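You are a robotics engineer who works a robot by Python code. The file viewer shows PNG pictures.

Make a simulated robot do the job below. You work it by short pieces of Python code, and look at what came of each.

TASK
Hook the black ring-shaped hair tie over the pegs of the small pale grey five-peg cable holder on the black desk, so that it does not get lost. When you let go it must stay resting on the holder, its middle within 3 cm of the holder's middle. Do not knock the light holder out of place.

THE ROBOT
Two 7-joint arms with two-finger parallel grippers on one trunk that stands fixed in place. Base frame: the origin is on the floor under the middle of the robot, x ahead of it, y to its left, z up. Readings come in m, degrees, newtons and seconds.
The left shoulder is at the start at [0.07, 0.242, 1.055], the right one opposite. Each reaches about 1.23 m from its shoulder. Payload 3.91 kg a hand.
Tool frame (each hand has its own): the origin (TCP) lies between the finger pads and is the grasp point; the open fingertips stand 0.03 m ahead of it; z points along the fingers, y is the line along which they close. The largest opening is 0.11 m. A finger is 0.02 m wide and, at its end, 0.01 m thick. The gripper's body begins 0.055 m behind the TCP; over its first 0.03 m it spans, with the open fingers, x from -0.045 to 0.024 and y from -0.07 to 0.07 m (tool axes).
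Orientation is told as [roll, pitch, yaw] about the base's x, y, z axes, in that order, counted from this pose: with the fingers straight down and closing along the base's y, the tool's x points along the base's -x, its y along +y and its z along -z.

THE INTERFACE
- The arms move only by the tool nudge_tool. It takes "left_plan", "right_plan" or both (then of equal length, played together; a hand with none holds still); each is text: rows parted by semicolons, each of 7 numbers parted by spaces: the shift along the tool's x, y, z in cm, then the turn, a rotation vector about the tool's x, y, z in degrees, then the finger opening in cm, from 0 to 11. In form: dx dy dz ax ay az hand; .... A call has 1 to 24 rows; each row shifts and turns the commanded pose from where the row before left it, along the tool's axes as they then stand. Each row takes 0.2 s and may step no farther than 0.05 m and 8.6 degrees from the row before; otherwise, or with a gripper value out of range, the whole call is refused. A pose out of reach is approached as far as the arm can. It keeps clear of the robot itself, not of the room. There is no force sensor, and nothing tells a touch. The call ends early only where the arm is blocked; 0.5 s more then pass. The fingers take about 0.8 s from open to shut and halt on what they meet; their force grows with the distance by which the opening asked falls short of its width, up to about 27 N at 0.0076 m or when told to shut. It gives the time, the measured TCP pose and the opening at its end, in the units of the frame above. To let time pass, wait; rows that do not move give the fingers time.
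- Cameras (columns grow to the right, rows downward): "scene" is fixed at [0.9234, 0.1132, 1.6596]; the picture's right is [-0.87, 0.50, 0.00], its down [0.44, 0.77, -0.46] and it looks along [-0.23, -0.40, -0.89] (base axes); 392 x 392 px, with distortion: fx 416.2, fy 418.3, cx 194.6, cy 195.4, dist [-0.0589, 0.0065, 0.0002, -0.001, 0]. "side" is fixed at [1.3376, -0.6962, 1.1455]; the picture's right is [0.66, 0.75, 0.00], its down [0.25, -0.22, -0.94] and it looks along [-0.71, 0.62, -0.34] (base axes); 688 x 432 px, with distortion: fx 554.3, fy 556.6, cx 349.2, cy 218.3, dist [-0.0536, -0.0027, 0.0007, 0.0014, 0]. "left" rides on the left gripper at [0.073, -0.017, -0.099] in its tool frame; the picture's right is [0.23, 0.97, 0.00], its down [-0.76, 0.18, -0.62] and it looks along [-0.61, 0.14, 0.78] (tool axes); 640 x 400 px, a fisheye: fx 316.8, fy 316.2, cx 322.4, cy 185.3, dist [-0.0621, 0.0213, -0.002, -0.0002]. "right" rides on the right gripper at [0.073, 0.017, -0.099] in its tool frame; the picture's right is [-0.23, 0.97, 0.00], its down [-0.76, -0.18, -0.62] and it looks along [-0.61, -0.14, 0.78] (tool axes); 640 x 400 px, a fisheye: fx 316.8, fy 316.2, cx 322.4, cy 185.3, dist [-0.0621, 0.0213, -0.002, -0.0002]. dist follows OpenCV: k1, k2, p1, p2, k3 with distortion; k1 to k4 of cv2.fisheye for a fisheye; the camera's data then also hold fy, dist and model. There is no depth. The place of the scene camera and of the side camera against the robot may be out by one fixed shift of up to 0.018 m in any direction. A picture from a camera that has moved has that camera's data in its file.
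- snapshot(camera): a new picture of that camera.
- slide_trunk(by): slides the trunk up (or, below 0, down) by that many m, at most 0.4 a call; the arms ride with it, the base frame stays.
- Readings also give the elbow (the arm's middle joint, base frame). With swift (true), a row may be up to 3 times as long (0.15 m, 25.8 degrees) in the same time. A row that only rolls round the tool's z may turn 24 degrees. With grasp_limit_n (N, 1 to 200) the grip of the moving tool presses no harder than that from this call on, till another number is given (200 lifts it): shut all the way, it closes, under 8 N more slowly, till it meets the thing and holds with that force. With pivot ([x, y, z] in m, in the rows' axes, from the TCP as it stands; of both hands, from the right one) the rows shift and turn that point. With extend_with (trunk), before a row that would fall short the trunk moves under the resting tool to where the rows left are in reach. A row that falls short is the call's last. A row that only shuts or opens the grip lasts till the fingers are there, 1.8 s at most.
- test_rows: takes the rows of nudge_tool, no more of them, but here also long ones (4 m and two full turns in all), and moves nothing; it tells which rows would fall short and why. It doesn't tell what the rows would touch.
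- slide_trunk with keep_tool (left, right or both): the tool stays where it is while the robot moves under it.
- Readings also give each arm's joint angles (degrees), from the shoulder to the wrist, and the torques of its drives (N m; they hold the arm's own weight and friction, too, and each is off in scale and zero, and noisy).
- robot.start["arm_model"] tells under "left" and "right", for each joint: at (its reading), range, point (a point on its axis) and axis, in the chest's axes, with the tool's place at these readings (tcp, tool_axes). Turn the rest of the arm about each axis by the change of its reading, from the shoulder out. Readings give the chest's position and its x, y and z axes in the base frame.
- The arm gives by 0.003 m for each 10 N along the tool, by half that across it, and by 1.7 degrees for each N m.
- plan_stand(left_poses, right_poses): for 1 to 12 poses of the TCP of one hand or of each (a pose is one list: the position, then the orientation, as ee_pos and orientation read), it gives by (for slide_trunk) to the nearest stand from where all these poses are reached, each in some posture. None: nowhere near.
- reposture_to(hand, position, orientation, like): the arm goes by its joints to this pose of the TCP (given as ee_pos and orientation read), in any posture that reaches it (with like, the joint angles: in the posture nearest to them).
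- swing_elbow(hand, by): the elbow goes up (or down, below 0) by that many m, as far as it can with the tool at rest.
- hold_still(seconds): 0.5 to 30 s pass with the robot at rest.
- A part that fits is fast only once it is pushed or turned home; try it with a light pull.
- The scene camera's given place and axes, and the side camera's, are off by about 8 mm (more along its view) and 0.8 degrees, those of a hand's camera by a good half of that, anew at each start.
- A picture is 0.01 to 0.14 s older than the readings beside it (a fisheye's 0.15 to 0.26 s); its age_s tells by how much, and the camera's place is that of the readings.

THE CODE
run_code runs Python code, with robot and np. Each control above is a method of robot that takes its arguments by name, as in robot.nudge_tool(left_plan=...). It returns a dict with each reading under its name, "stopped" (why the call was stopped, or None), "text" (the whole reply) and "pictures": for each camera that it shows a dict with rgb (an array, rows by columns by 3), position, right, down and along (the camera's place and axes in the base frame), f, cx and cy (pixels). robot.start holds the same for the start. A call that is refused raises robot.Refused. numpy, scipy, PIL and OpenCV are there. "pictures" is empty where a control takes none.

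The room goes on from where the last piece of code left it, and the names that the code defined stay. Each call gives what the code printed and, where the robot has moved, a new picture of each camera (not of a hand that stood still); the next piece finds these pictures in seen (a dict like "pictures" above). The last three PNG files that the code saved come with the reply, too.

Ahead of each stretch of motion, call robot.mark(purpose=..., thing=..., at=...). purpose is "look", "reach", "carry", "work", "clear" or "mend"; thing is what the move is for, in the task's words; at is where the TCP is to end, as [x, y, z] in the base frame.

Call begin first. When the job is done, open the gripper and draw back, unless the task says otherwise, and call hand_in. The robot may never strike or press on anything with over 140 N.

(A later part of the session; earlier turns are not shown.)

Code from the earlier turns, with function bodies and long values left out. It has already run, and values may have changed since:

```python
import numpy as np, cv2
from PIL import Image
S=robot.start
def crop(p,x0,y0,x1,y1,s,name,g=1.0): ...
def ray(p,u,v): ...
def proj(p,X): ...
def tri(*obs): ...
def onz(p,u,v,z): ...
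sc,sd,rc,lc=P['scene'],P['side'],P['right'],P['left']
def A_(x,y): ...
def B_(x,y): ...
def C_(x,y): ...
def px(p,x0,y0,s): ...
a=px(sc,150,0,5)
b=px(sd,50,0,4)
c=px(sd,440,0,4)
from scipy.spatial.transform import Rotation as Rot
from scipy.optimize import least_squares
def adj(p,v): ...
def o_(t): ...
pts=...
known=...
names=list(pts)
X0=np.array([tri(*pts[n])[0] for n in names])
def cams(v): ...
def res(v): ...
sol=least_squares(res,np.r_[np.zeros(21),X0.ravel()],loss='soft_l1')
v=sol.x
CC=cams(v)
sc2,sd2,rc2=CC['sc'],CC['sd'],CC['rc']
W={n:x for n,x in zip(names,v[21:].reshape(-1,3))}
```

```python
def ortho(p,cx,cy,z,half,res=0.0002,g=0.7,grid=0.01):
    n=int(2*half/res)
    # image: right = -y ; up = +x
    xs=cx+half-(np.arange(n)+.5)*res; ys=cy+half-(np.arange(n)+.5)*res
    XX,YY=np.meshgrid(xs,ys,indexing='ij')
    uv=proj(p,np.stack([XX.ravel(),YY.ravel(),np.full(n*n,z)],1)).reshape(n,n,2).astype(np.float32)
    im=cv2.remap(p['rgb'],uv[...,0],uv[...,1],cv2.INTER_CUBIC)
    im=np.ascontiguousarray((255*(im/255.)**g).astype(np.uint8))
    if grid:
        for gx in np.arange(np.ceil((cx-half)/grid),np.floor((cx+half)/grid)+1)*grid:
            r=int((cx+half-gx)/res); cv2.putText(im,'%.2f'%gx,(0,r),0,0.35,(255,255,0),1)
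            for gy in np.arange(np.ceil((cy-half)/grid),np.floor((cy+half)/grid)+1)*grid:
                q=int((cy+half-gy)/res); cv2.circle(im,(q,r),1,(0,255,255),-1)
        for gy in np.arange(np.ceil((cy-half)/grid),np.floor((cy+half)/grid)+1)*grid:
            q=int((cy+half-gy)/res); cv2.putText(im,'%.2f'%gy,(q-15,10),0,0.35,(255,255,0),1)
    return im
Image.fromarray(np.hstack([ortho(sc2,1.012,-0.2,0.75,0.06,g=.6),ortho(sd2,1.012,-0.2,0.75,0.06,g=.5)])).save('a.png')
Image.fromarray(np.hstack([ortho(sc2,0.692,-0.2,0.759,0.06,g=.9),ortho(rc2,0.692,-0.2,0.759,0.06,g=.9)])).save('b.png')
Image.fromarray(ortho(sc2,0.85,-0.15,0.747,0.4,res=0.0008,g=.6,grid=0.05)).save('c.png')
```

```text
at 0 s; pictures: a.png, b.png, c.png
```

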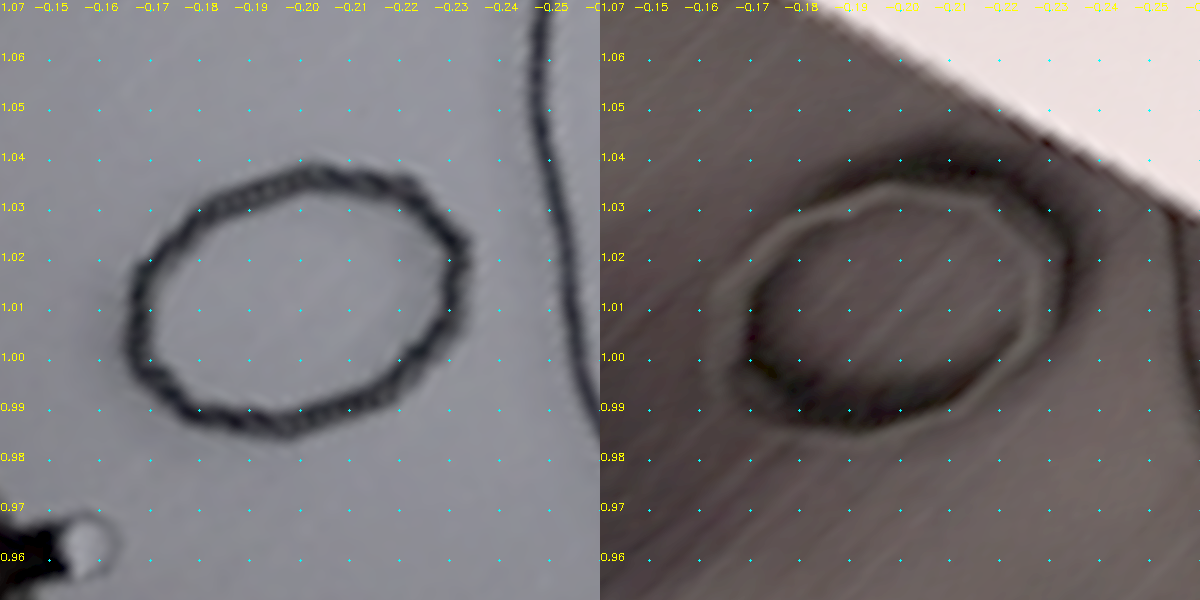

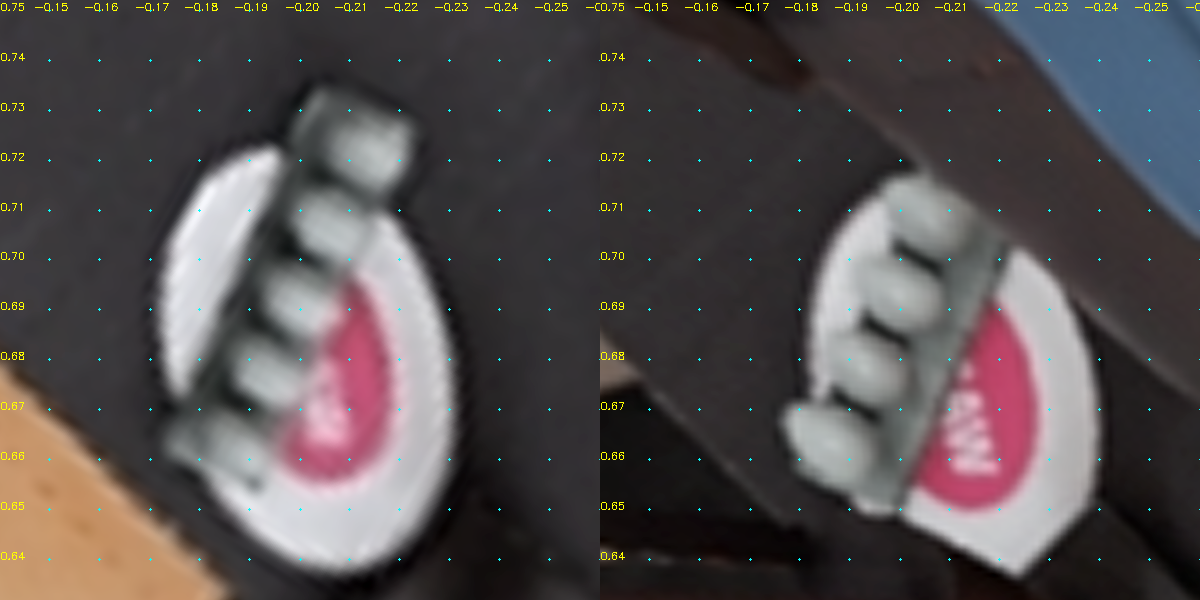

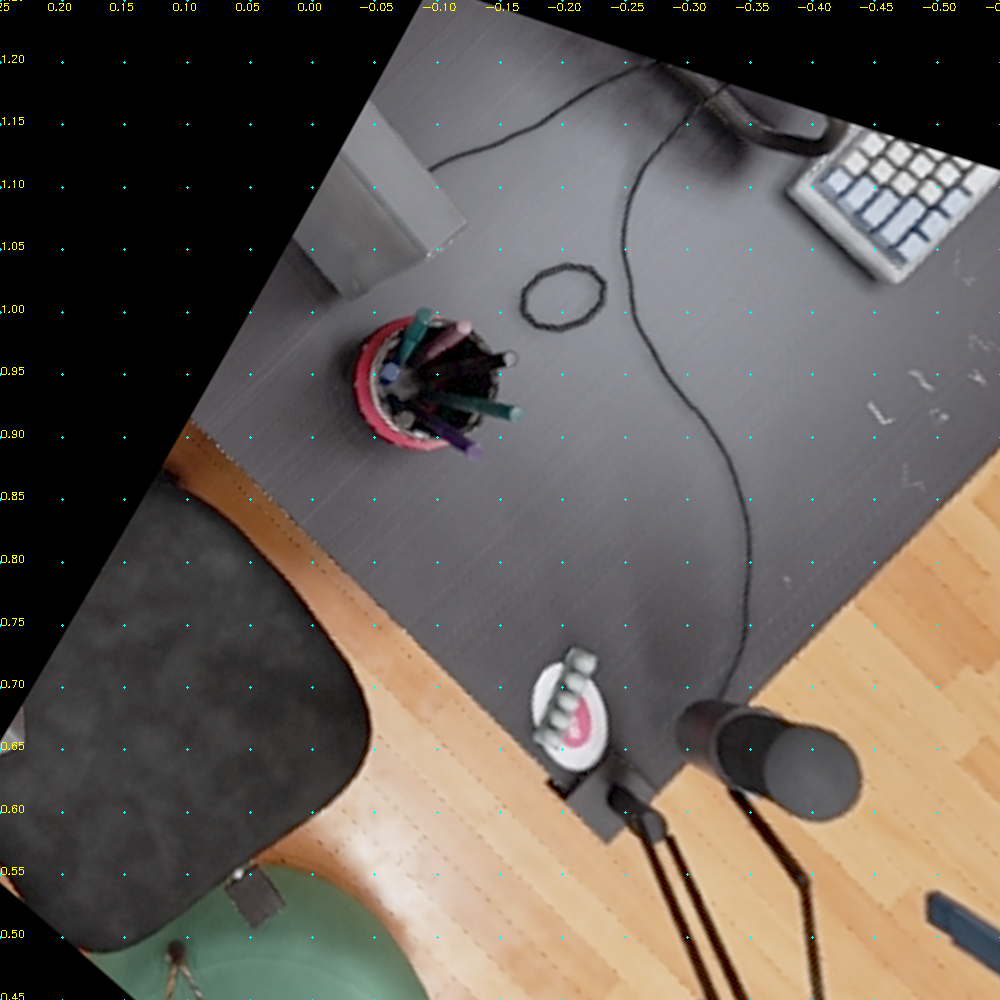

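```python
AM=S['arm_model']
def fk(hand,q,chest=None):
    m=AM[hand];R=np.eye(3);t=np.zeros(3);pts=[]
    for i in range(7):
        p=np.array(m['point'][i]);ax=np.array(m['axis'][i]);ax=ax/np.linalg.norm(ax)
        pts.append(R@p+t)
        Ri=Rot.from_rotvec(ax*np.radians(q[i]-m['at'][i])).as_matrix()
        t=R@(p-Ri@p)+t;R=R@Ri
    tcp=R@np.array(m['tcp'])+t;T=R@np.array(m['tool_axes']).T
    cp,ca=chest if chest else (np.array(S['chest position']),np.array(S['chest axes']).T)
    return np.array(pts)@ca.T+cp,ca@tcp+cp,ca@T
for h in('left','right'):
    pp,tcp,T=fk(h,S[h+'_joint angles']);print(pp.round(3),tcp.round(4),T.round(3),S[h+'_ee_pos'])
R0=np.diag([-1.,1,-1])
def Rof(o): return Rot.from_euler('xyz',o,degrees=True).as_matrix()@R0
def oof(R): return Rot.from_matrix(R@R0.T).as_euler('xyz',degrees=True)
def boxpts(lo,hi,n=5):
    g=np.stack(np.meshgrid(*[np.linspace(l,h,n) for l,h in zip(lo,hi)],indexing='ij'),-1).reshape(-1,3);return g
def boxedges(lo,hi):
    E=[]
    for ax in range(3):
        o=[i for i in range(3) if i!=ax]
        for u in(lo,hi):
            for w in(lo,hi):
                p=np.zeros(3);p[o[0]]=u[o[0]];p[o[1]]=w[o[1]];q=p.copy();p[ax]=lo[ax];q[ax]=hi[ax];E.append((p,q))
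    return E
BOX=[([-0.024,-0.06,-0.10],[0.024,0.06,-0.055]),([-0.045,-0.018,-0.10],[-0.024,0.018,-0.058])]
def draw(p,x0,y0,x1,y1,s,items,g=0.7):
    im=p['rgb'][y0:y1,x0:x1];im=(255*(im/255.)**g).astype(np.uint8)
    im=np.ascontiguousarray(cv2.resize(im,None,fx=s,fy=s,interpolation=cv2.INTER_CUBIC))
    f=lambda X:((proj(p,X)-[x0,y0]+.5)*s-.5)
    for it in items:
        if it[0]=='l':
            uv=f(it[1]);cv2.polylines(im,[np.round(uv*16).astype(np.int32)],False,it[2] if len(it)>2 else (255,255,0),1,cv2.LINE_AA,4)
        else:
            uv=f(it[1])[0];r=it[2]*p['f']*s/np.linalg.norm(np.array(it[1])-p['position'])
            cv2.circle(im,tuple(np.round(uv*16).astype(int)),int(r*16),(0,255,255),1,cv2.LINE_AA,4)
    return im
items=[]
for h in('left','right'):
    pp,tcp,T=fk(h,S[h+'_joint angles']);tcp=np.array(S[h+'_ee_pos']);T=Rof(S[h+'_orientation'])
    for lo,hi in BOX:
        for e in boxedges(lo,hi): items.append(('l',np.array(e)@T.T+tcp))
    w=tcp-0.19*T[:,2];items.append(('c',w,0.048))
    d=pp[4]-pp[5];d/=np.linalg.norm(d)
    for s_ in(0.08,0.16,0.24,0.32,0.4): items.append(('c',w+d*s_,0.045))
    items.append(('c',pp[3],0.06))
Image.fromarray(draw(sd2,0,0,230,220,4,items)).save('a.png')
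Image.fromarray(draw(sd2,400,0,640,170,4,items)).save('b.png')
A2=px(sc2,60,110,4);B2=px(sd2,210,130,3)
print('black',tri(A2(245,727),B2(853,262)),'black2',tri(A2(393,820),B2(860,246)),'pink',tri(A2(233,810),B2(930,298)))
print('rim',tri(A2(322,815),B2(868,335)))
print('micbot',tri(A2(573,262),B2(148,395)))
print('post top',onz(*A2(713,270),0.81))
```

```text
[[0.07  0.156 1.055]
 [0.07  0.242 1.055]
 [0.195 0.343 1.029]
 [0.509 0.551 0.981]
 [0.635 0.462 1.037]
 [0.839 0.224 1.166]
 [0.84  0.224 1.111]] [0.8408 0.2236 0.9759] [[-1.    -0.001  0.007]
 [-0.001  1.     0.   ]
 [-0.007  0.    -1.   ]] [0.849, 0.2217, 0.9691]
[[ 0.07  -0.156  1.055]
 [ 0.07  -0.243  1.055]
 [ 0.113 -0.397  1.029]
 [ 0.247 -0.75   0.981]
 [ 0.376 -0.666  1.036]
 [ 0.595 -0.434  1.152]
 [ 0.596 -0.434  1.097]] [ 0.5969 -0.4338  0.9616] [[-1.     0.     0.008]
 [ 0.     1.    -0.001]
 [-0.008 -0.001 -1.   ]] [0.6063, -0.4354, 0.9543]
black (array([ 0.9569, -0.112 ,  0.8977]), [0.0002, 0.0002]) black2 (array([ 0.9169, -0.0462,  0.8794]), [0.0003, 0.0003]) pink (array([ 0.9791, -0.0852,  0.8809]), [0.0007, 0.0007])
rim (array([ 0.9436, -0.0718,  0.8489]), [0.0013, 0.0013])
micbot (array([ 0.6762, -0.2956,  0.7959]), [0.0004, 0.0004])
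post top [ 0.61279744 -0.24436874  0.81      ]
at 0 s; pictures: a.png, b.png
```

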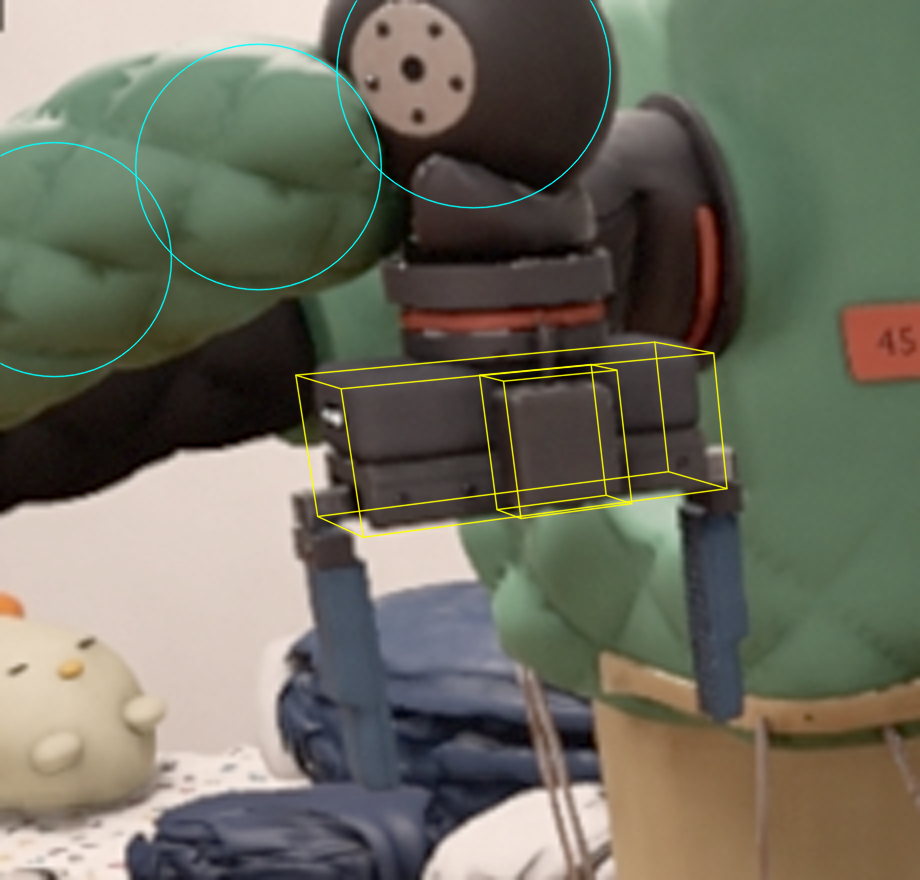

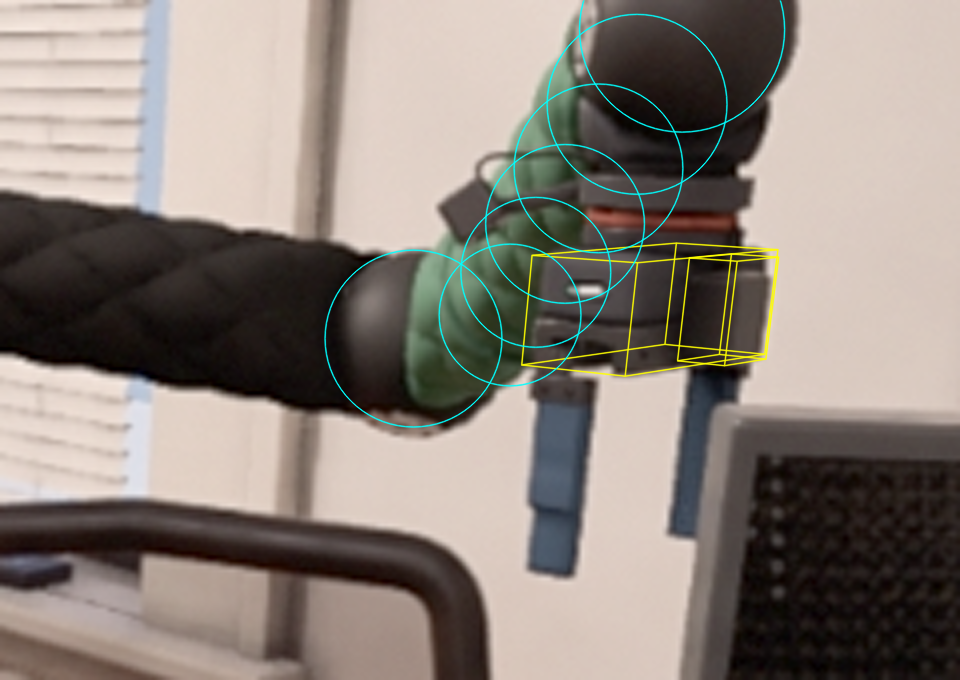

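```python
def RT(close_deg,tilt):
    # tool y along heading close_deg; wrist leaned toward the camera side by tilt
    Rz=Rot.from_euler('z',close_deg-90,degrees=True).as_matrix()
    return Rz@R0@Rot.from_euler('y',-tilt,degrees=True).as_matrix()
print(RT(90,12).round(3))
OFF={h:np.array(S[h+'_ee_pos'])-fk(h,S[h+'_joint angles'])[1] for h in('left','right')}
def fk2(h,q,dz=0):
    pp,t,T=fk(h,q);w=np.array([0,0,0.2,0.55,0.7,1,1])[:,None]
    return pp+w*OFF[h]+[0,0,dz],t+OFF[h]+[0,0,dz],T
def ik(h,p,R,q0,dz=0,ez=None):
    lo,hi=np.array(AM[h]['range']).T
    def r(q):
        pp,t,T=fk2(h,q,dz)
        e=list((t-p)*1000)+list(Rot.from_matrix(T@R.T).as_rotvec()*300)+list((q-q0)*0.002)
        if ez is not None: e.append((pp[3][2]-ez)*30)
        return e
    s=least_squares(r,np.clip(q0,lo+.1,hi-.1),bounds=(lo,hi));return s.x,np.linalg.norm(s.fun[:6])
def seg(a,b,r,n=12): return [(np.array(a)*(1-t)+np.array(b)*t,r) for t in np.linspace(0,1,n)]
OB={}
cupc=np.array([0.9436,-0.07,0.80])
OB['pens']=sum([seg(t,cupc*.5+np.array(t)*.5,0.005) for t in (W['purple'],W['green'],W['green2'],W['blue'],[0.9569,-0.112,0.8977],[0.9791,-0.0852,0.881])],[])
OB['cup']=[(cupc+[0.045*np.cos(t),0.045*np.sin(t),z],0.006) for t in np.linspace(0,6.28,24) for z in(0,0.025,0.045)]
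mt=W['mictop'];mb=np.array([0.6762,-0.2956,0.785]);ma=(mt-mb)/np.linalg.norm(mt-mb);e1=np.cross(ma,[1,0,0]);e1/=np.linalg.norm(e1);e2=np.cross(ma,e1)
OB['mic']=[(mb+(mt-mb)*s+0.029*(np.cos(t)*e1+np.sin(t)*e2),0.001) for s in np.linspace(0,1,14) for t in np.linspace(0,6.28,20)]
post=np.array([0.612,-0.243,0.81])
OB['boom']=seg([0.612,-0.243,0.75],post,0.012)+seg(post+[0.006,0.012,0],W['boomB'],0.006,30)+seg(post-[0.006,0.012,0],W['boomA'],0.006,30)+seg(W['spring'],[0.577,-0.195,0.99],0.004)+seg((W['boomA']+W['boomB'])/2,W['knee'],0.006,20)+seg(W['knee'],[0.665,-0.285,0.86],0.006)
mc=W['moncorner'];md=np.array([0.72,0.69,0]);mn=np.array([-0.69,0.72,0])
OB['monitor']=[(mc+md*s+mn*d+[0,0,-z],0.003) for s in np.linspace(0,0.3,11) for d in(0,0.02,0.04) for z in np.linspace(0,0.24,13)]
OBA={k:(np.array([x[0] for x in v_]),np.array([x[1] for x in v_])) for k,v_ in OB.items()}
def dbox(Pl,lo,hi):
    d=np.maximum(np.maximum(np.array(lo)-Pl,Pl-np.array(hi)),0);return np.linalg.norm(d,axis=1)
def dseg(Pw,a,b):
    t=np.clip((Pw-a)@(b-a)/((b-a)@(b-a)),0,1);return np.linalg.norm(Pw-a-t[:,None]*(b-a),axis=1)
def clear(p,R,pp=None,gap=0.08,hand='left'):
    out={}
    cy=-0.017 if hand=='left' else 0.017
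    for k,(Pw,r) in OBA.items():
        L=(Pw-p)@R
        d={'body':np.minimum(dbox(L,[-0.024,-0.058,-0.10],[0.024,0.058,-0.055]),dbox(L,*BOX[1])),
           'fing':dbox(L,[-0.011,-gap/2-0.016,-0.06],[0.011,gap/2+0.016,0.03]),
           'neck':dseg(L,np.array([0,0,-0.10]),np.array([0,0,-0.19]))-0.04,
           'ball':np.linalg.norm(L-[0,0,-0.19],axis=1)-0.054,
           'cam':np.minimum(np.linalg.norm(L-[0.08,cy,-0.108],axis=1)-0.02,dseg(L,np.array([0.08,cy,-0.115]),np.array([0.03,0,-0.125]))-0.012)}
        if pp is not None:
            d['fore']=dseg(Pw,p-0.19*R[:,2],pp[3]*.3+pp[4]*.7)-0.048
            d['upper']=dseg(Pw,pp[1],pp[3])-0.06
        n=min(d,key=lambda n:(d[n]-r).min());out[k]=(n,round(float((d[n]-r).min()),3))
    return out
qL=np.array(S['left_joint angles']);qR=np.array(S['right_joint angles'])
tie=np.array([1.0118,-0.1992,0.747])
for cl in(82,106,130):
  for tilt in(10,15):
    R=RT(cl,tilt);p=tie+[0,0,0.002]-0.03*R[:,2]
    for dz in(0,0.1):
      for ez in(0.98,1.05,1.12):
        q,e=ik('left',p,R,qL,dz,ez+dz/2);pp=fk2('left',q,dz)[0]
        cc=clear(p,R,pp)
        print(cl,tilt,dz,q.round(0),round(e,1),pp[3].round(2),{k:v_ for k,v_ in cc.items() if v_[1]<0.07})
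```

```text
[[-0.978  0.     0.208]
 [ 0.     1.     0.   ]
 [-0.208  0.    -0.978]]
82 10 0 [ 82.  -6. -82.  41.  72. -82.  40.] 0.0 [0.6  0.15 0.98] {'pens': ('fore', -0.007), 'cup': ('body', 0.024)}
82 10 0 [  91.   -7. -107.   41.   97.  -72.   41.] 0.0 [0.61 0.14 1.05] {'pens': ('fore', 0.011), 'cup': ('body', 0.024)}
82 10 0 [ 100.  -12. -136.   41.  129.  -61.   36.] 0.0 [0.59 0.1  1.12] {'pens': ('body', 0.031), 'cup': ('body', 0.024)}
82 10 0.1 [ 76.  -8. -83.  36.  69. -76.  37.] 0.0 [0.59 0.13 1.03] {'pens': ('fore', 0.007), 'cup': ('body', 0.024)}
82 10 0.1 [  86.  -10. -113.   36.  100.  -66.   38.] 0.0 [0.6  0.12 1.1 ] {'pens': ('fore', 0.025), 'cup': ('body', 0.024)}
82 10 0.1 [  94.  -17. -147.   36.  138.  -55.   32.] 0.0 [0.59 0.07 1.16] {'pens': ('body', 0.031), 'cup': ('body', 0.024)}
82 15 0 [ 82.  -3. -85.  48.  70. -78.  44.] 0.0 [0.61 0.17 0.98] {'pens': ('fore', -0.008), 'cup': ('body', 0.019)}
82 15 0 [  91.   -4. -105.   48.   90.  -69.   46.] 0.0 [0.61 0.17 1.05] {'pens': ('fore', 0.008), 'cup': ('body', 0.019)}
82 15 0 [ 100.   -9. -128.   48.  115.  -58.   43.] 0.0 [0.6  0.13 1.12] {'pens': ('fore', 0.027), 'cup': ('body', 0.019)}
82 15 0.1 [ 77.  -5. -87.  43.  67. -72.  43.] 0.0 [0.6  0.16 1.03] {'pens': ('fore', 0.004), 'cup': ('body', 0.019)}
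82 15 0.1 [  86.   -7. -111.   43.   91.  -62.   45.] 0.0 [0.61 0.14 1.1 ] {'pens': ('fore', 0.02), 'cup': ('body', 0.019)}
82 15 0.1 [  95.  -13. -139.   43.  123.  -51.   40.] 0.0 [0.6  0.1  1.17] {'pens': ('body', 0.028), 'cup': ('body', 0.019)}
106 10 0 [ 82.  -8. -81.  38.  68. -85.  63.] 0.0 [0.6  0.13 0.98] {'pens': ('fore', 0.001), 'cup': ('body', 0.034)}
106 10 0 [  91.   -9. -108.   38.   96.  -75.   64.] 0.0 [0.6  0.12 1.05] {'pens': ('fore', 0.019), 'cup': ('body', 0.034)}
106 10 0 [ 101.  -16. -142.   38.  134.  -64.   58.] 0.0 [0.58 0.07 1.12] {'pens': ('body', 0.041), 'cup': ('body', 0.034)}
106 10 0.1 [ 76. -11. -82.  32.  65. -79.  60.] 0.0 [0.58 0.1  1.03] {'pens': ('fore', 0.016), 'cup': ('body', 0.034)}
106 10 0.1 [  86.  -13. -117.   32.  101.  -68.   62.] 0.0 [0.59 0.09 1.1 ] {'pens': ('fore', 0.035), 'cup': ('body', 0.034)}
106 10 0.1 [  93.  -18. -147.   32.  135.  -60.   57.] 0.1 [0.58 0.05 1.15] {'pens': ('body', 0.041), 'cup': ('body', 0.034)}
106 15 0 [ 82.  -7. -84.  43.  65. -83.  67.] 0.0 [0.6  0.14 0.98] {'pens': ('fore', 0.005), 'cup': ('body', 0.034)}
106 15 0 [  91.   -7. -107.   43.   89.  -73.   69.] 0.0 [0.61 0.14 1.05] {'pens': ('fore', 0.02), 'cup': ('body', 0.034)}
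106 15 0 [ 100.  -13. -133.   43.  118.  -62.   66.] 0.0 [0.59 0.1  1.12] {'pens': ('body', 0.041), 'cup': ('body', 0.034)}
106 15 0.1 [ 76.  -9. -85.  38.  63. -77.  65.] 0.0 [0.59 0.12 1.03] {'pens': ('fore', 0.018), 'cup': ('body', 0.034)}
106 15 0.1 [  86.  -10. -113.   38.   91.  -67.   68.] 0.0 [0.6  0.11 1.1 ] {'pens': ('fore', 0.034), 'cup': ('body', 0.034)}
106 15 0.1 [  95.  -18. -147.   38.  129.  -55.   63.] 0.0 [0.58 0.06 1.17] {'pens': ('body', 0.041), 'cup': ('body', 0.034)}
130 10 0 [ 81. -12. -78.  32.  64. -89.  83.] 0.0 [0.59 0.09 0.98] {'pens': ('fore', 0.011), 'cup': ('body', 0.037)}
130 10 0 [  91.  -13. -113.   32.  100.  -78.   85.] 0.0 [0.59 0.09 1.05] {'pens': ('fore', 0.029), 'cup': ('body', 0.037)}
130 10 0 [  99.  -19. -147.   32.  138.  -69.   79.] 0.0 [0.58 0.04 1.1 ] {'pens': ('body', 0.044), 'cup': ('body', 0.037)}
130 10 0.1 [ 75. -16. -74.  24.  56. -83.  80.] 0.0 [0.57 0.06 1.03] {'pens': ('fore', 0.029), 'cup': ('body', 0.037)}
130 10 0.1 [  87.  -18. -130.   24.  115.  -70.   81.] 0.0 [0.58 0.05 1.1 ] {'pens': ('body', 0.044), 'cup': ('body', 0.037)}
130 10 0.1 [  89.  -21. -147.   24.  134.  -67.   78.] 0.2 [0.57 0.03 1.12] {'pens': ('body', 0.044), 'cup': ('body', 0.037)}
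130 15 0 [ 82. -11. -81.  36.  62. -88.  87.] 0.0 [0.59 0.1  0.98] {'pens': ('fore', 0.018), 'cup': ('body', 0.04)}
130 15 0 [  91.  -12. -111.   36.   93.  -78.   89.] 0.0 [0.6  0.09 1.05] {'pens': ('fore', 0.034), 'cup': ('body', 0.04)}
130 15 0 [ 101.  -20. -147.   36.  133.  -67.   84.] 0.0 [0.57 0.04 1.11] {'pens': ('body', 0.048), 'cup': ('body', 0.04)}
130 15 0.1 [ 76. -14. -81.  28.  57. -82.  84.] 0.0 [0.58 0.07 1.03] {'pens': ('fore', 0.035), 'cup': ('body', 0.04)}
130 15 0.1 [  86.  -16. -123.   28.  102.  -71.   86.] 0.0 [0.58 0.06 1.1 ] {'pens': ('body', 0.048), 'cup': ('body', 0.04)}
130 15 0.1 [  91.  -21. -147.   28.  128.  -65.   83.] 0.1 [0.57 0.03 1.13] {'pens': ('body', 0.048), 'cup': ('body', 0.04)}
at 0 s; pictures: none, as the robot has not moved
```

```python
hc=np.array([0.692,-0.2004,0.747]);hs=np.array([np.cos(np.radians(-23.5)),np.sin(np.radians(-23.5)),0]);ht=np.array([-hs[1],hs[0],0])
for cl in(0.5,-23.5,-47.5):
  for tilt in(10,14,18):
    R=RT(cl,tilt);p=hc+0.0083*hs+[0,0,0.016]-0.03*R[:,2]
    q,e=ik('left',p,R,qL,0,1.15);pp=fk2('left',q)[0]
    cc=clear(p,R,pp)
    print(cl,tilt,q.round(0),round(e,1),pp[3].round(2),{k:v_ for k,v_ in cc.items() if v_[1]<0.07})
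def plan_rows(p0,R0_,poses,gaps):
    rows=[];p,R=np.array(p0),R0_
    for (p1,R1),g in zip(poses,gaps):
        d=R.T@(p1-p)*100;rv=np.degrees(Rot.from_matrix(R.T@R1).as_rotvec())
        rows.append(' '.join('%.3f'%x for x in list(d)+list(rv))+' %.2f'%g);p,R=p1,R1
    return '; '.join(rows)
R1=RT(120,8);p1=np.array([0.86,-0.17,1.0])
q1,e=ik('left',p1,R1,qL,0,1.2);print(q1.round(1),e,fk2('left',q1)[0][3])
for t in np.linspace(0,1,11):
    pp,p,R=fk2('left',qL*(1-t)+q1*t);print(p.round(3),oof(R).round(0),pp[3].round(2),{k:v_ for k,v_ in clear(p,R,pp,0.11).items() if v_[1]<0.1})
Rg=RT(130,12);pg=tie+[0,0,0.002]-0.03*Rg[:,2]
r=robot.test_rows(left_plan=plan_rows(S['left_ee_pos'],Rof(S['left_orientation']),[(p1,R1),(pg+[0,0,0.08],Rg),(pg,Rg)],[9,9,9]));print(r['text'])
print(robot.plan_stand(left_poses=[list(pg)+list(oof(Rg))])['text'])
crop(lc,100,80,260,240,6,'a.png',0.8);crop(lc,390,130,550,290,6,'b.png',0.8)
```

```text
0.5 10 [ 102.   10. -111.   97.  101.  -60.   -7.] 0.0 [0.6  0.3  1.15] {'mic': ('body', 0.026), 'boom': ('fing', 0.029)}
0.5 14 [ 102.   11. -112.   98.  101.  -55.   -7.] 0.0 [0.6  0.31 1.15] {'mic': ('body', 0.032), 'boom': ('fing', 0.03)}
0.5 18 [ 102.   12. -112.   99.  102.  -51.   -8.] 0.0 [0.6  0.32 1.15] {'mic': ('body', 0.039), 'boom': ('fing', 0.031)}
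-23.5 10 [ 102.    9. -112.   95.  107.  -61.  -35.] 0.0 [0.6  0.29 1.15] {'mic': ('body', 0.024), 'boom': ('body', 0.044)}
-23.5 14 [ 102.   10. -112.   95.  110.  -58.  -37.] 0.0 [0.6  0.3  1.15] {'mic': ('body', 0.03), 'boom': ('fing', 0.049)}
-23.5 18 [ 102.   11. -113.   95.  113.  -54.  -40.] 0.0 [0.6  0.31 1.15] {'mic': ('body', 0.037), 'boom': ('fing', 0.049)}
-47.5 10 [ 102.    8. -112.   92.  111.  -64.  -61.] 0.0 [0.61 0.28 1.15] {'mic': ('body', 0.022), 'boom': ('body', 0.049)}
-47.5 14 [ 102.    8. -113.   91.  116.  -63.  -65.] 0.0 [0.61 0.29 1.15] {'mic': ('body', 0.027), 'boom': ('body', 0.055)}
-47.5 18 [ 102.    9. -114.   91.  121.  -61.  -68.] 0.0 [0.61 0.29 1.15] {'mic': ('body', 0.032), 'boom': ('body', 0.061)}
[106.5   5.7 -99.4  73.  100.  -88.5  95.9] 5.700076500584669e-05 [0.59540163 0.25801396 1.19992474]
[0.849 0.222 0.969] [ 0. -0.  0.] [0.51 0.55 0.98] {}
[0.857 0.174 0.971] [-1. -0.  2.] [0.53 0.52 0.99] {}
[0.863 0.127 0.974] [-1. -0.  4.] [0.55 0.5  1.01] {}
[0.866 0.082 0.977] [-1. -0.  6.] [0.57 0.47 1.03] {'pens': ('fing', 0.078)}
[0.867 0.039 0.981] [-1. -0.  9.] [0.58 0.44 1.06] {'pens': ('fing', 0.049), 'monitor': ('body', 0.089)}
[ 0.867 -0.003  0.984] [-1. -1. 12.] [0.59 0.41 1.08] {'pens': ('fing', 0.021), 'monitor': ('body', 0.079)}
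[ 0.866 -0.041  0.987] [-0. -2. 15.] [0.6  0.38 1.1 ] {'pens': ('fing', 0.023), 'monitor': ('body', 0.086)}
[ 0.865 -0.077  0.99 ] [ 0. -3. 18.] [0.6  0.35 1.13] {'pens': ('fing', 0.029)}
[ 0.863 -0.111  0.993] [ 0. -4. 22.] [0.6  0.32 1.15] {'pens': ('fing', 0.04)}
[ 0.861 -0.142  0.996] [ 0. -6. 26.] [0.6  0.29 1.18] {'pens': ('fing', 0.054)}
[ 0.86 -0.17  1.  ] [ 0. -8. 30.] [0.6  0.26 1.2 ] {'pens': ('fing', 0.07)}
every row is in reach
by: None
at 0 s; pictures: scene, side, a.png, b.png
```

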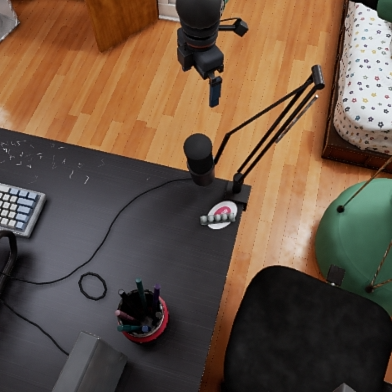

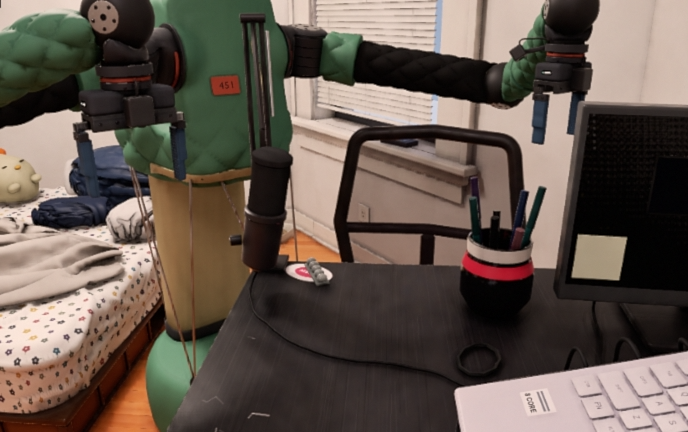

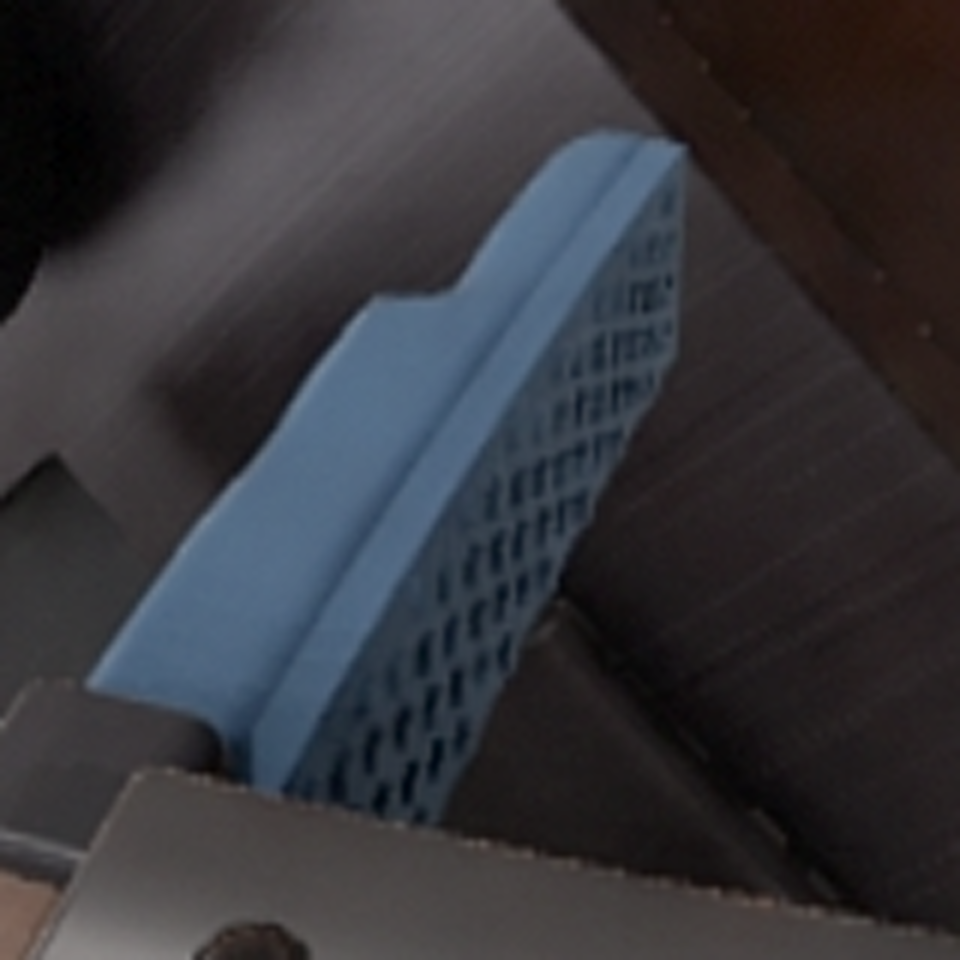

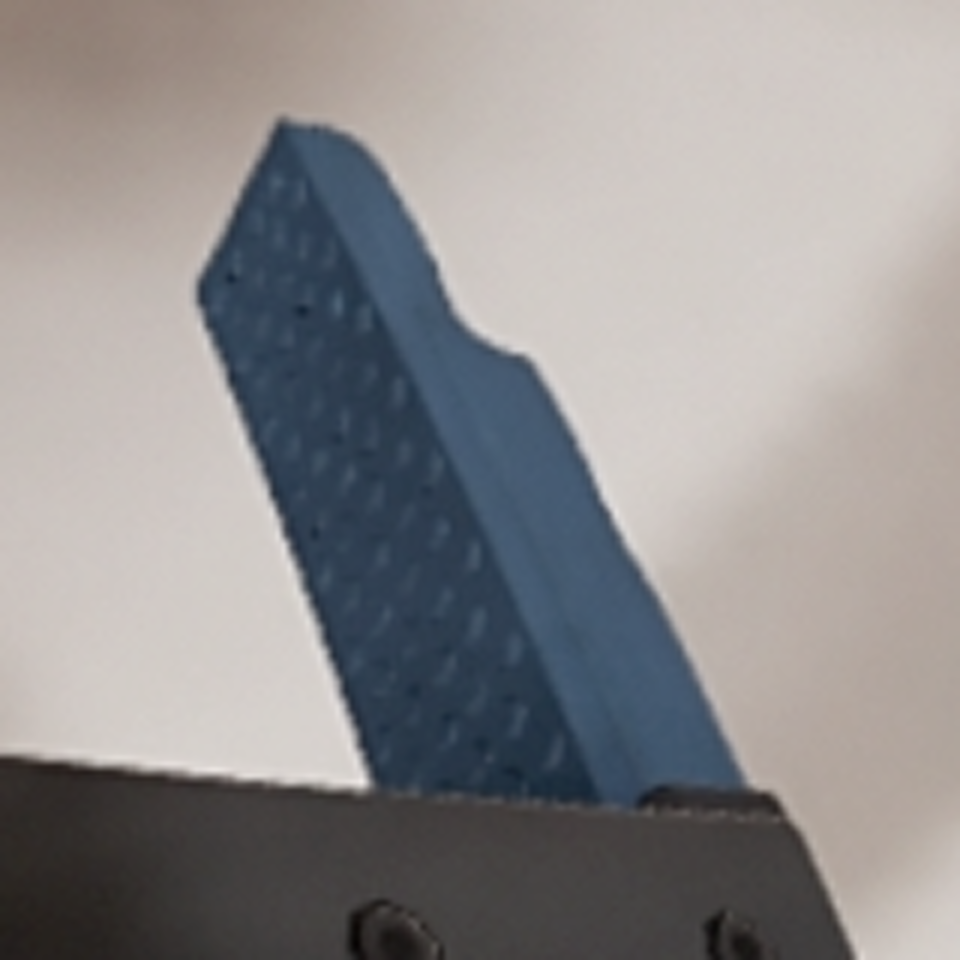

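```python
R1=RT(122,9);p1=np.array([0.86,-0.19,1.025])
q1,e=ik('left',p1,R1,qL,0,1.26);print(q1.round(1),e,fk2('left',q1)[0][3])
mn_=1
for t in np.linspace(0,1,21):
    pp,p,R=fk2('left',qL*(1-t)+q1*t);mn_=min(mn_,min(v_[1] for v_ in clear(p,R,pp,0.11).values()))
print('min clearance',mn_)
assert mn_>0.03
robot.mark(purpose='reach',thing='black hair tie',at=[float(x) for x in pg.round(3)])
r=robot.reposture_to(hand='left',position=[float(x) for x in p1],orientation=[float(x) for x in oof(R1)],like=[float(x) for x in q1])
print(r['text'])
```

```text
[ 113.9    1.8 -108.4   70.3  109.5  -83.7   95.8] 7.459752267920923e-05 [0.57439104 0.22266413 1.25989471]
min clearance 0.028
Traceback (most recent call last):
  File "code10", line 8, in <module>
    assert mn_>0.03
           ^^^^^^^^
AssertionError
at 0 s; pictures: none, as the robot has not moved
```

```python
best=None
for p1 in ([0.86,-0.19,1.025],[0.84,-0.19,1.025],[0.84,-0.17,1.03],[0.83,-0.17,1.02]):
    p1=np.array(p1);q1,e=ik('left',p1,R1,qL,0,1.25);m={}
    for t in np.linspace(0,1,31):
        pp,p,R=fk2('left',qL*(1-t)+q1*t)
        for k,v_ in clear(p,R,pp,0.11).items():
            if k not in m or v_[1]<m[k][1]: m[k]=v_
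    print(p1,q1.round(0),m)
    s_=min(v_[1] for v_ in m.values())
    if best is None or s_>best[0]: best=(s_,p1,q1)
s_,p1,q1=best
assert s_>0.035
robot.mark(purpose='reach',thing='black hair tie',at=[float(x) for x in pg.round(3)])
r=robot.reposture_to(hand='left',position=[float(x) for x in p1],orientation=[float(x) for x in oof(R1)],like=[float(x) for x in q1])
print(r['text'])
```

```text
[ 0.86  -0.19   1.025] [ 113.    2. -106.   70.  108.  -85.   96.] {'pens': ('fing', 0.028), 'cup': ('fing', 0.11), 'mic': ('fing', 0.152), 'boom': ('cam', 0.165), 'monitor': ('body', 0.081)}
[ 0.84  -0.19   1.025] [ 112.    3. -105.   74.  106.  -86.   99.] {'pens': ('fing', 0.036), 'cup': ('fing', 0.116), 'mic': ('fing', 0.135), 'boom': ('cam', 0.151), 'monitor': ('body', 0.09)}
[ 0.84 -0.17  1.03] [ 112.    6. -104.   76.  106.  -86.   99.] {'pens': ('fing', 0.041), 'cup': ('fing', 0.119), 'mic': ('fing', 0.147), 'boom': ('cam', 0.155), 'monitor': ('body', 0.092)}
[ 0.83 -0.17  1.02] [ 112.    6. -105.   78.  106.  -85.  100.] {'pens': ('fing', 0.041), 'cup': ('fing', 0.119), 'mic': ('fing', 0.136), 'boom': ('cam', 0.141), 'monitor': ('body', 0.097)}
time_s: 2.8
left_ee_pos: [0.8411, -0.1705, 1.029]
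left_orientation: [-0.1, -8.9, 31.8]
left_finger_gap: 0.1099
left_joint angles: [110.4, 6.4, -100.9, 76.1, 102.5, -88.0, 99.6]
left_joint torques: [54.16, 3.2, 16.97, -7.4, -0.63, -0.66, -0.31]
left_elbow: [0.5788, 0.2672, 1.2355]
right_ee_pos: [0.6061, -0.4355, 0.9543]
right_orientation: [0.1, 0.0, 0.0]
right_finger_gap: 0.1102
right_joint angles: [59.3, 71.8, -42.6, 122.5, -88.6, 109.9, -132.9]
right_joint torques: [37.42, 13.39, 17.72, 1.2, -0.54, 0.01, -0.3]
right_elbow: [0.2485, -0.7469, 0.9804]
trunk travel left (down, up): [-0.5, 0.44]
chest position: [0.0097, -0.0049, 1.0532]
chest axes: [[1.0, 0.0, -0.0093], [0.0001, 1.0, 0.0044], [0.0093, -0.0044, 0.9999]]
at 3 s; pictures: scene, left, side
```

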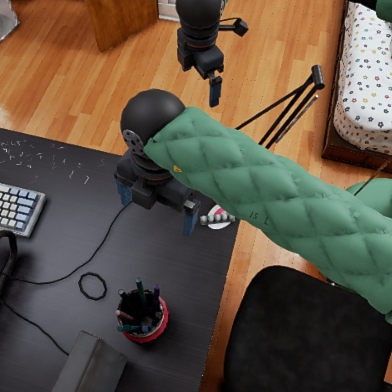

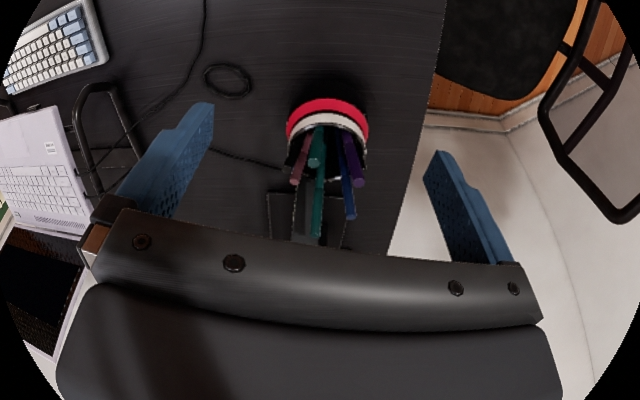

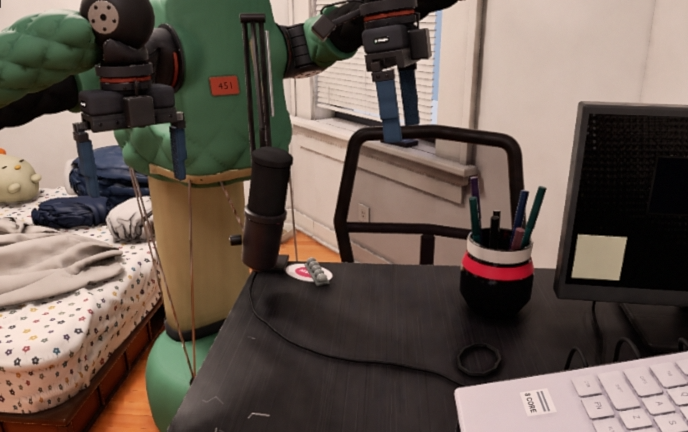

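```python
H1=dict(seen);st1=r
L1=H1['left']
def pose(r): return np.array(r['left_ee_pos']),Rof(r['left_orientation'])
p,R=pose(r)
print('cam in tool',R.T@(L1['position']-p),R.T@L1['right'],R.T@L1['down'],R.T@L1['along'])
cor=np.array([[0.01,-0.055,0.03],[-0.01,-0.055,0.03],[0.01,0.055,0.03],[-0.01,0.055,0.03]])
print(proj(L1,cor@R.T+p).round(1))
fa=px(lc,100,80,6);fb=px(lc,390,130,6)
print(fa(687,147)[1:],fa(676,358)[1:],fb(283,116)[1:],fb(197,293)[1:])
for n in('tie','purple','green','green2','blue'): print(n,proj(L1,W[n]).round(1))
def fingers(p,R,gap):
    it=[]
    for sg in(-1,1):
        lo=[-0.01,min(sg*gap/2,sg*(gap/2+0.01)),-0.02];hi=[0.01,max(sg*gap/2,sg*(gap/2+0.01)),0.03]
        for e in boxedges(lo,hi): it.append(('l',np.array(e)@R.T+p))
    return it
it=fingers(p,R,0.11)+[('c',W[n],0.004) for n in('tie','purple','green','green2','blue')]
Image.fromarray(draw(L1,170,40,470,250,4,it,0.6)).save('a.png')
Image.fromarray(draw(sd2|{'rgb':H1['side']['rgb']},350,40,450,160,7,it,0.7)).save('b.png')
Image.fromarray(draw(sc2|{'rgb':H1['scene']['rgb']},100,160,230,250,7,it,0.7)).save('c.png')
```

```text
cam in tool [ 0.07338456 -0.01935341 -0.09800006] [ 2.30619983e-01  9.73011168e-01 -3.61436085e-04] [-0.76084126  0.17998856 -0.62340716] [-0.60651805  0.14406841  0.78180038]
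[[214.  102. ]
 [211.7 138.7]
 [437.7 149. ]
 [422.4 179.7]]
(214.08333333333331, 104.08333333333333) (212.25, 139.25) (436.75, 148.91666666666666) (422.4166666666667, 178.41666666666666)
tie [[226.5  79.8]]
purple [[358.  182.6]]
green [[314.7 163.5]]
green2 [[314.6 235.5]]
blue [[352.1 216.1]]
at 3 s; pictures: a.png, b.png, c.png
```

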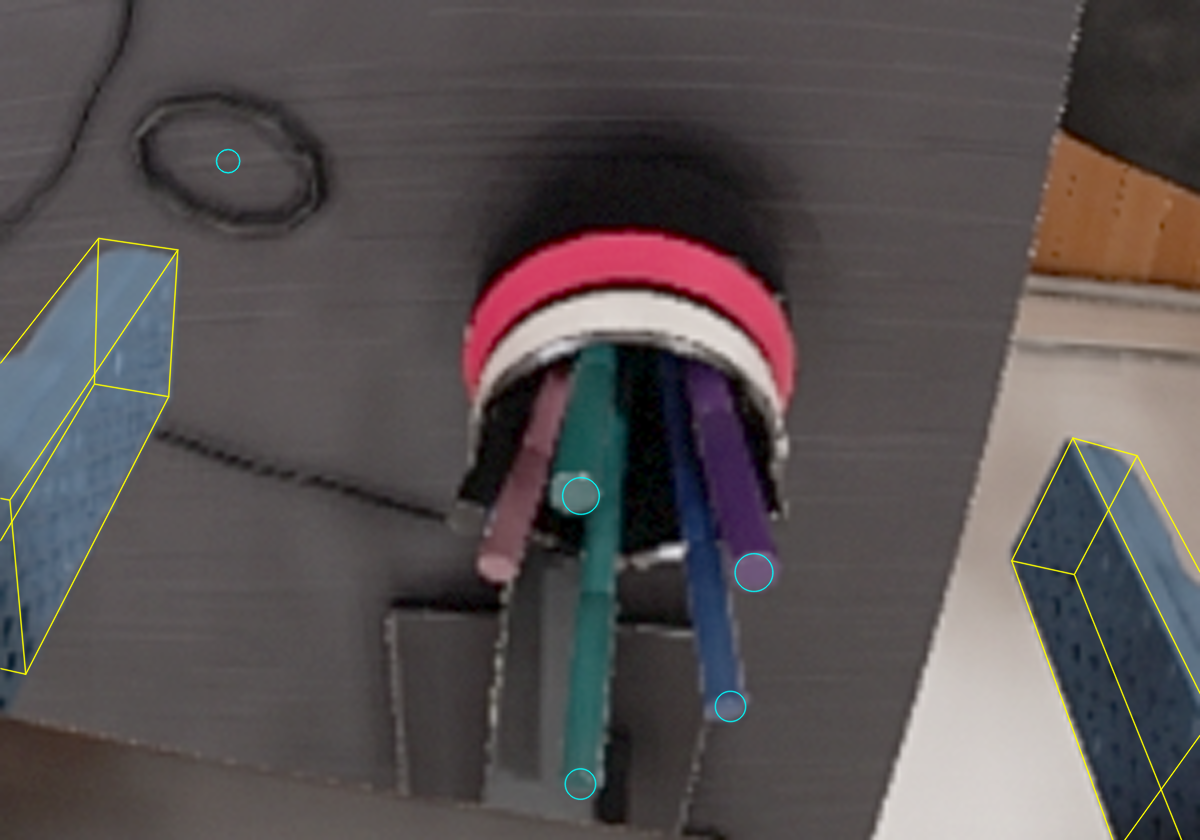

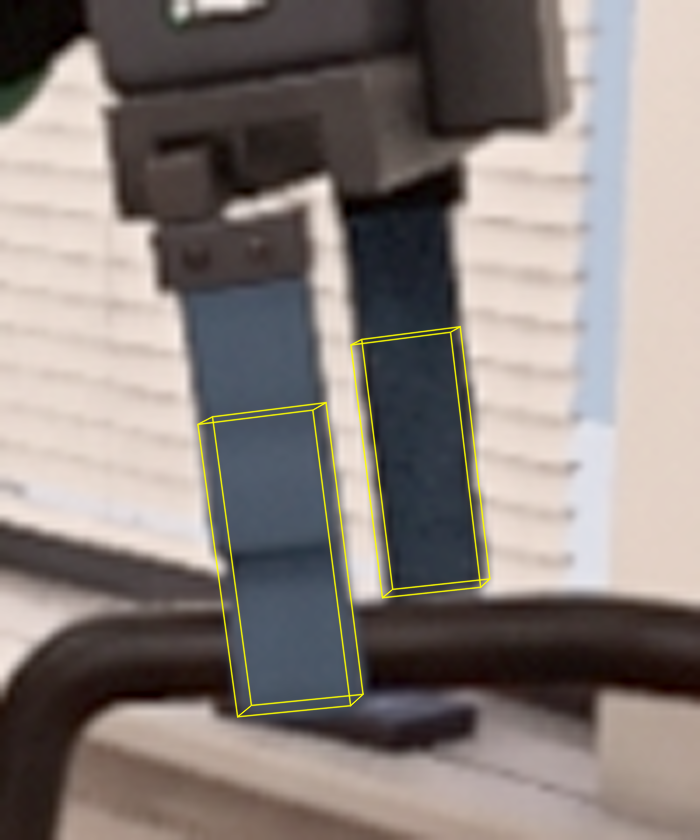

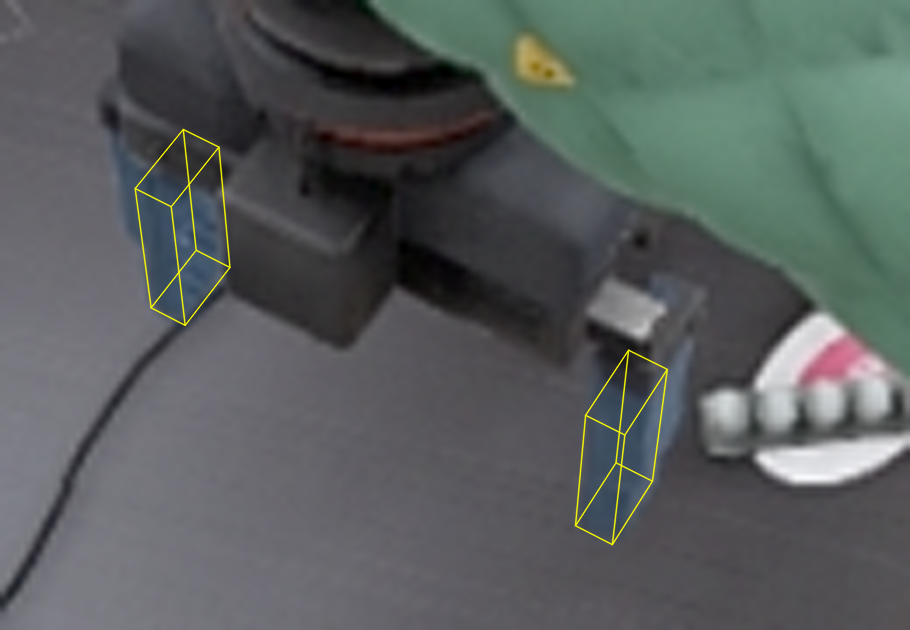

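```python
from scipy.ndimage import map_coordinates
from scipy.optimize import minimize
from scipy.interpolate import CubicSpline
from scipy.spatial.transform import Slerp
def ringpts(c,th,a_,b_,n=8,grow=0):
    k=np.arange(11)*2*np.pi/10
    V=np.stack([(a_+grow)*np.cos(k),(b_+grow)*np.sin(k)],1)
    Q=np.concatenate([V[i]+(V[i+1]-V[i])*np.linspace(0,1,n,endpoint=False)[:,None] for i in range(10)])
    Rz=np.array([[np.cos(th),-np.sin(th)],[np.sin(th),np.cos(th)]])
    return np.c_[Q@Rz.T+c[:2],np.full(len(Q),c[2])]
g=(S['pictures']['scene']['rgb'].mean(2)+H1['scene']['rgb'].mean(2))/2
def cost(x):
    uv=proj(sc2,ringpts(np.array([x[0]/1e3,x[1]/1e3,0.7495]),np.radians(x[2]),x[3]/1e3,x[4]/1e3))
    return map_coordinates(g,[uv[:,1],uv[:,0]],order=3).mean()
s=minimize(cost,[1011.8,-199.2,106,33.5,24.5],method='Nelder-Mead',options=dict(initial_simplex=np.array([1011.8,-199.2,106,33.5,24.5])+np.r_[np.zeros((1,5)),np.diag([1,1,3,1,1])]));print(s.x,s.fun)
ringfit=s.x
def smooth_path(way,Rs,n,ease=True):
    way=np.array(way);d=np.r_[0,np.cumsum(np.linalg.norm(np.diff(way,axis=0),axis=1))];d/=d[-1]
    cs=CubicSpline(d,way,bc_type='natural') if len(way)>2 else (lambda t:way[0]+np.outer(t,way[1]-way[0]))
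    t=np.arange(1,n+1)/n
    if ease: t=0.35*t+0.65*(0.5-0.5*np.cos(np.pi*t))
    t=np.clip(t,0,1)
    sl=Slerp(d,Rot.from_matrix(np.array(Rs)))
    return list(zip(cs(t),sl(t).as_matrix()))
maj=ringfit[2];CL=maj+24;TILT=11
Rg=RT(CL,TILT)
ringc=np.array([ringfit[0]/1e3,ringfit[1]/1e3,0.747])
hx=Rg[:,0].copy();hx[2]=0;hx/=np.linalg.norm(hx)
tip=ringc-0.003*hx+[0,0,0.01*np.sin(np.radians(TILT))+0.0003]
pg=tip-0.03*Rg[:,2];print(pg,oof(Rg))
cmd=(p1.copy(),R1.copy())
path=smooth_path([p1,[0.945,-0.208,0.965],[0.995,-0.207,0.885],pg+[0,0,0.04]],[R1,RT(CL-3,TILT),Rg,Rg],12)
q=np.array(r['left_joint angles'])
for (pp_,RR) in path:
    out=[]
    for ez in(0.0,0.06):
        w=pp_-0.19*RR[:,2]
        q,e=ik('left',pp_,RR,q,0,(w[2]+1.055)/2+ez);cc=clear(pp_,RR,fk2('left',q)[0],0.1);k=min(cc,key=lambda k:cc[k][1]);out.append((k,cc[k],round(e,1)))
    print(pp_.round(3),out)
gaps=np.linspace(11,8.4,13)[1:]
rows=plan_rows(*cmd,path,gaps)
print(robot.test_rows(left_plan=rows)['text'])
```

```text
[1012.10112128 -199.0613987   109.31732146   34.10491898   24.07198525] 17.48885599268774
[ 1.01011904 -0.20093035  0.77865691] [  0.         -11.          43.31732146]
[ 0.85  -0.174  1.025] [('pens', ('fing', 0.095), np.float64(0.0)), ('pens', ('fing', 0.095), np.float64(0.0))]
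[ 0.866 -0.181  1.018] [('pens', ('fing', 0.084), np.float64(0.0)), ('pens', ('fing', 0.084), np.float64(0.0))]
[ 0.886 -0.19   1.007] [('pens', ('fing', 0.072), np.float64(0.0)), ('pens', ('fing', 0.072), np.float64(0.0))]
[ 0.909 -0.198  0.994] [('pens', ('fing', 0.063), np.float64(0.0)), ('pens', ('fing', 0.063), np.float64(0.0))]
[ 0.933 -0.206  0.976] [('pens', ('fing', 0.046), np.float64(0.0)), ('pens', ('fing', 0.046), np.float64(0.0))]
[ 0.956 -0.209  0.953] [('pens', ('fing', 0.036), np.float64(0.0)), ('pens', ('fing', 0.036), np.float64(0.0))]
[ 0.976 -0.21   0.926] [('pens', ('fing', 0.035), np.float64(0.0)), ('pens', ('fing', 0.035), np.float64(0.0))]
[ 0.99  -0.208  0.897] [('pens', ('fing', 0.035), np.float64(0.0)), ('pens', ('fing', 0.035), np.float64(0.0))]
[ 0.999 -0.206  0.871] [('cup', ('fing', 0.029), np.float64(0.0)), ('cup', ('fing', 0.029), np.float64(0.0))]
[ 1.005 -0.204  0.848] [('cup', ('fing', 0.029), np.float64(0.0)), ('cup', ('fing', 0.029), np.float64(0.0))]
[ 1.008 -0.202  0.83 ] [('cup', ('fing', 0.028), np.float64(0.0)), ('cup', ('fing', 0.028), np.float64(0.0))]
[ 1.01  -0.201  0.819] [('cup', ('fing', 0.029), np.float64(0.0)), ('cup', ('fing', 0.029), np.float64(0.0))]
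every row is in reach
at 3 s; pictures: scene, side
```

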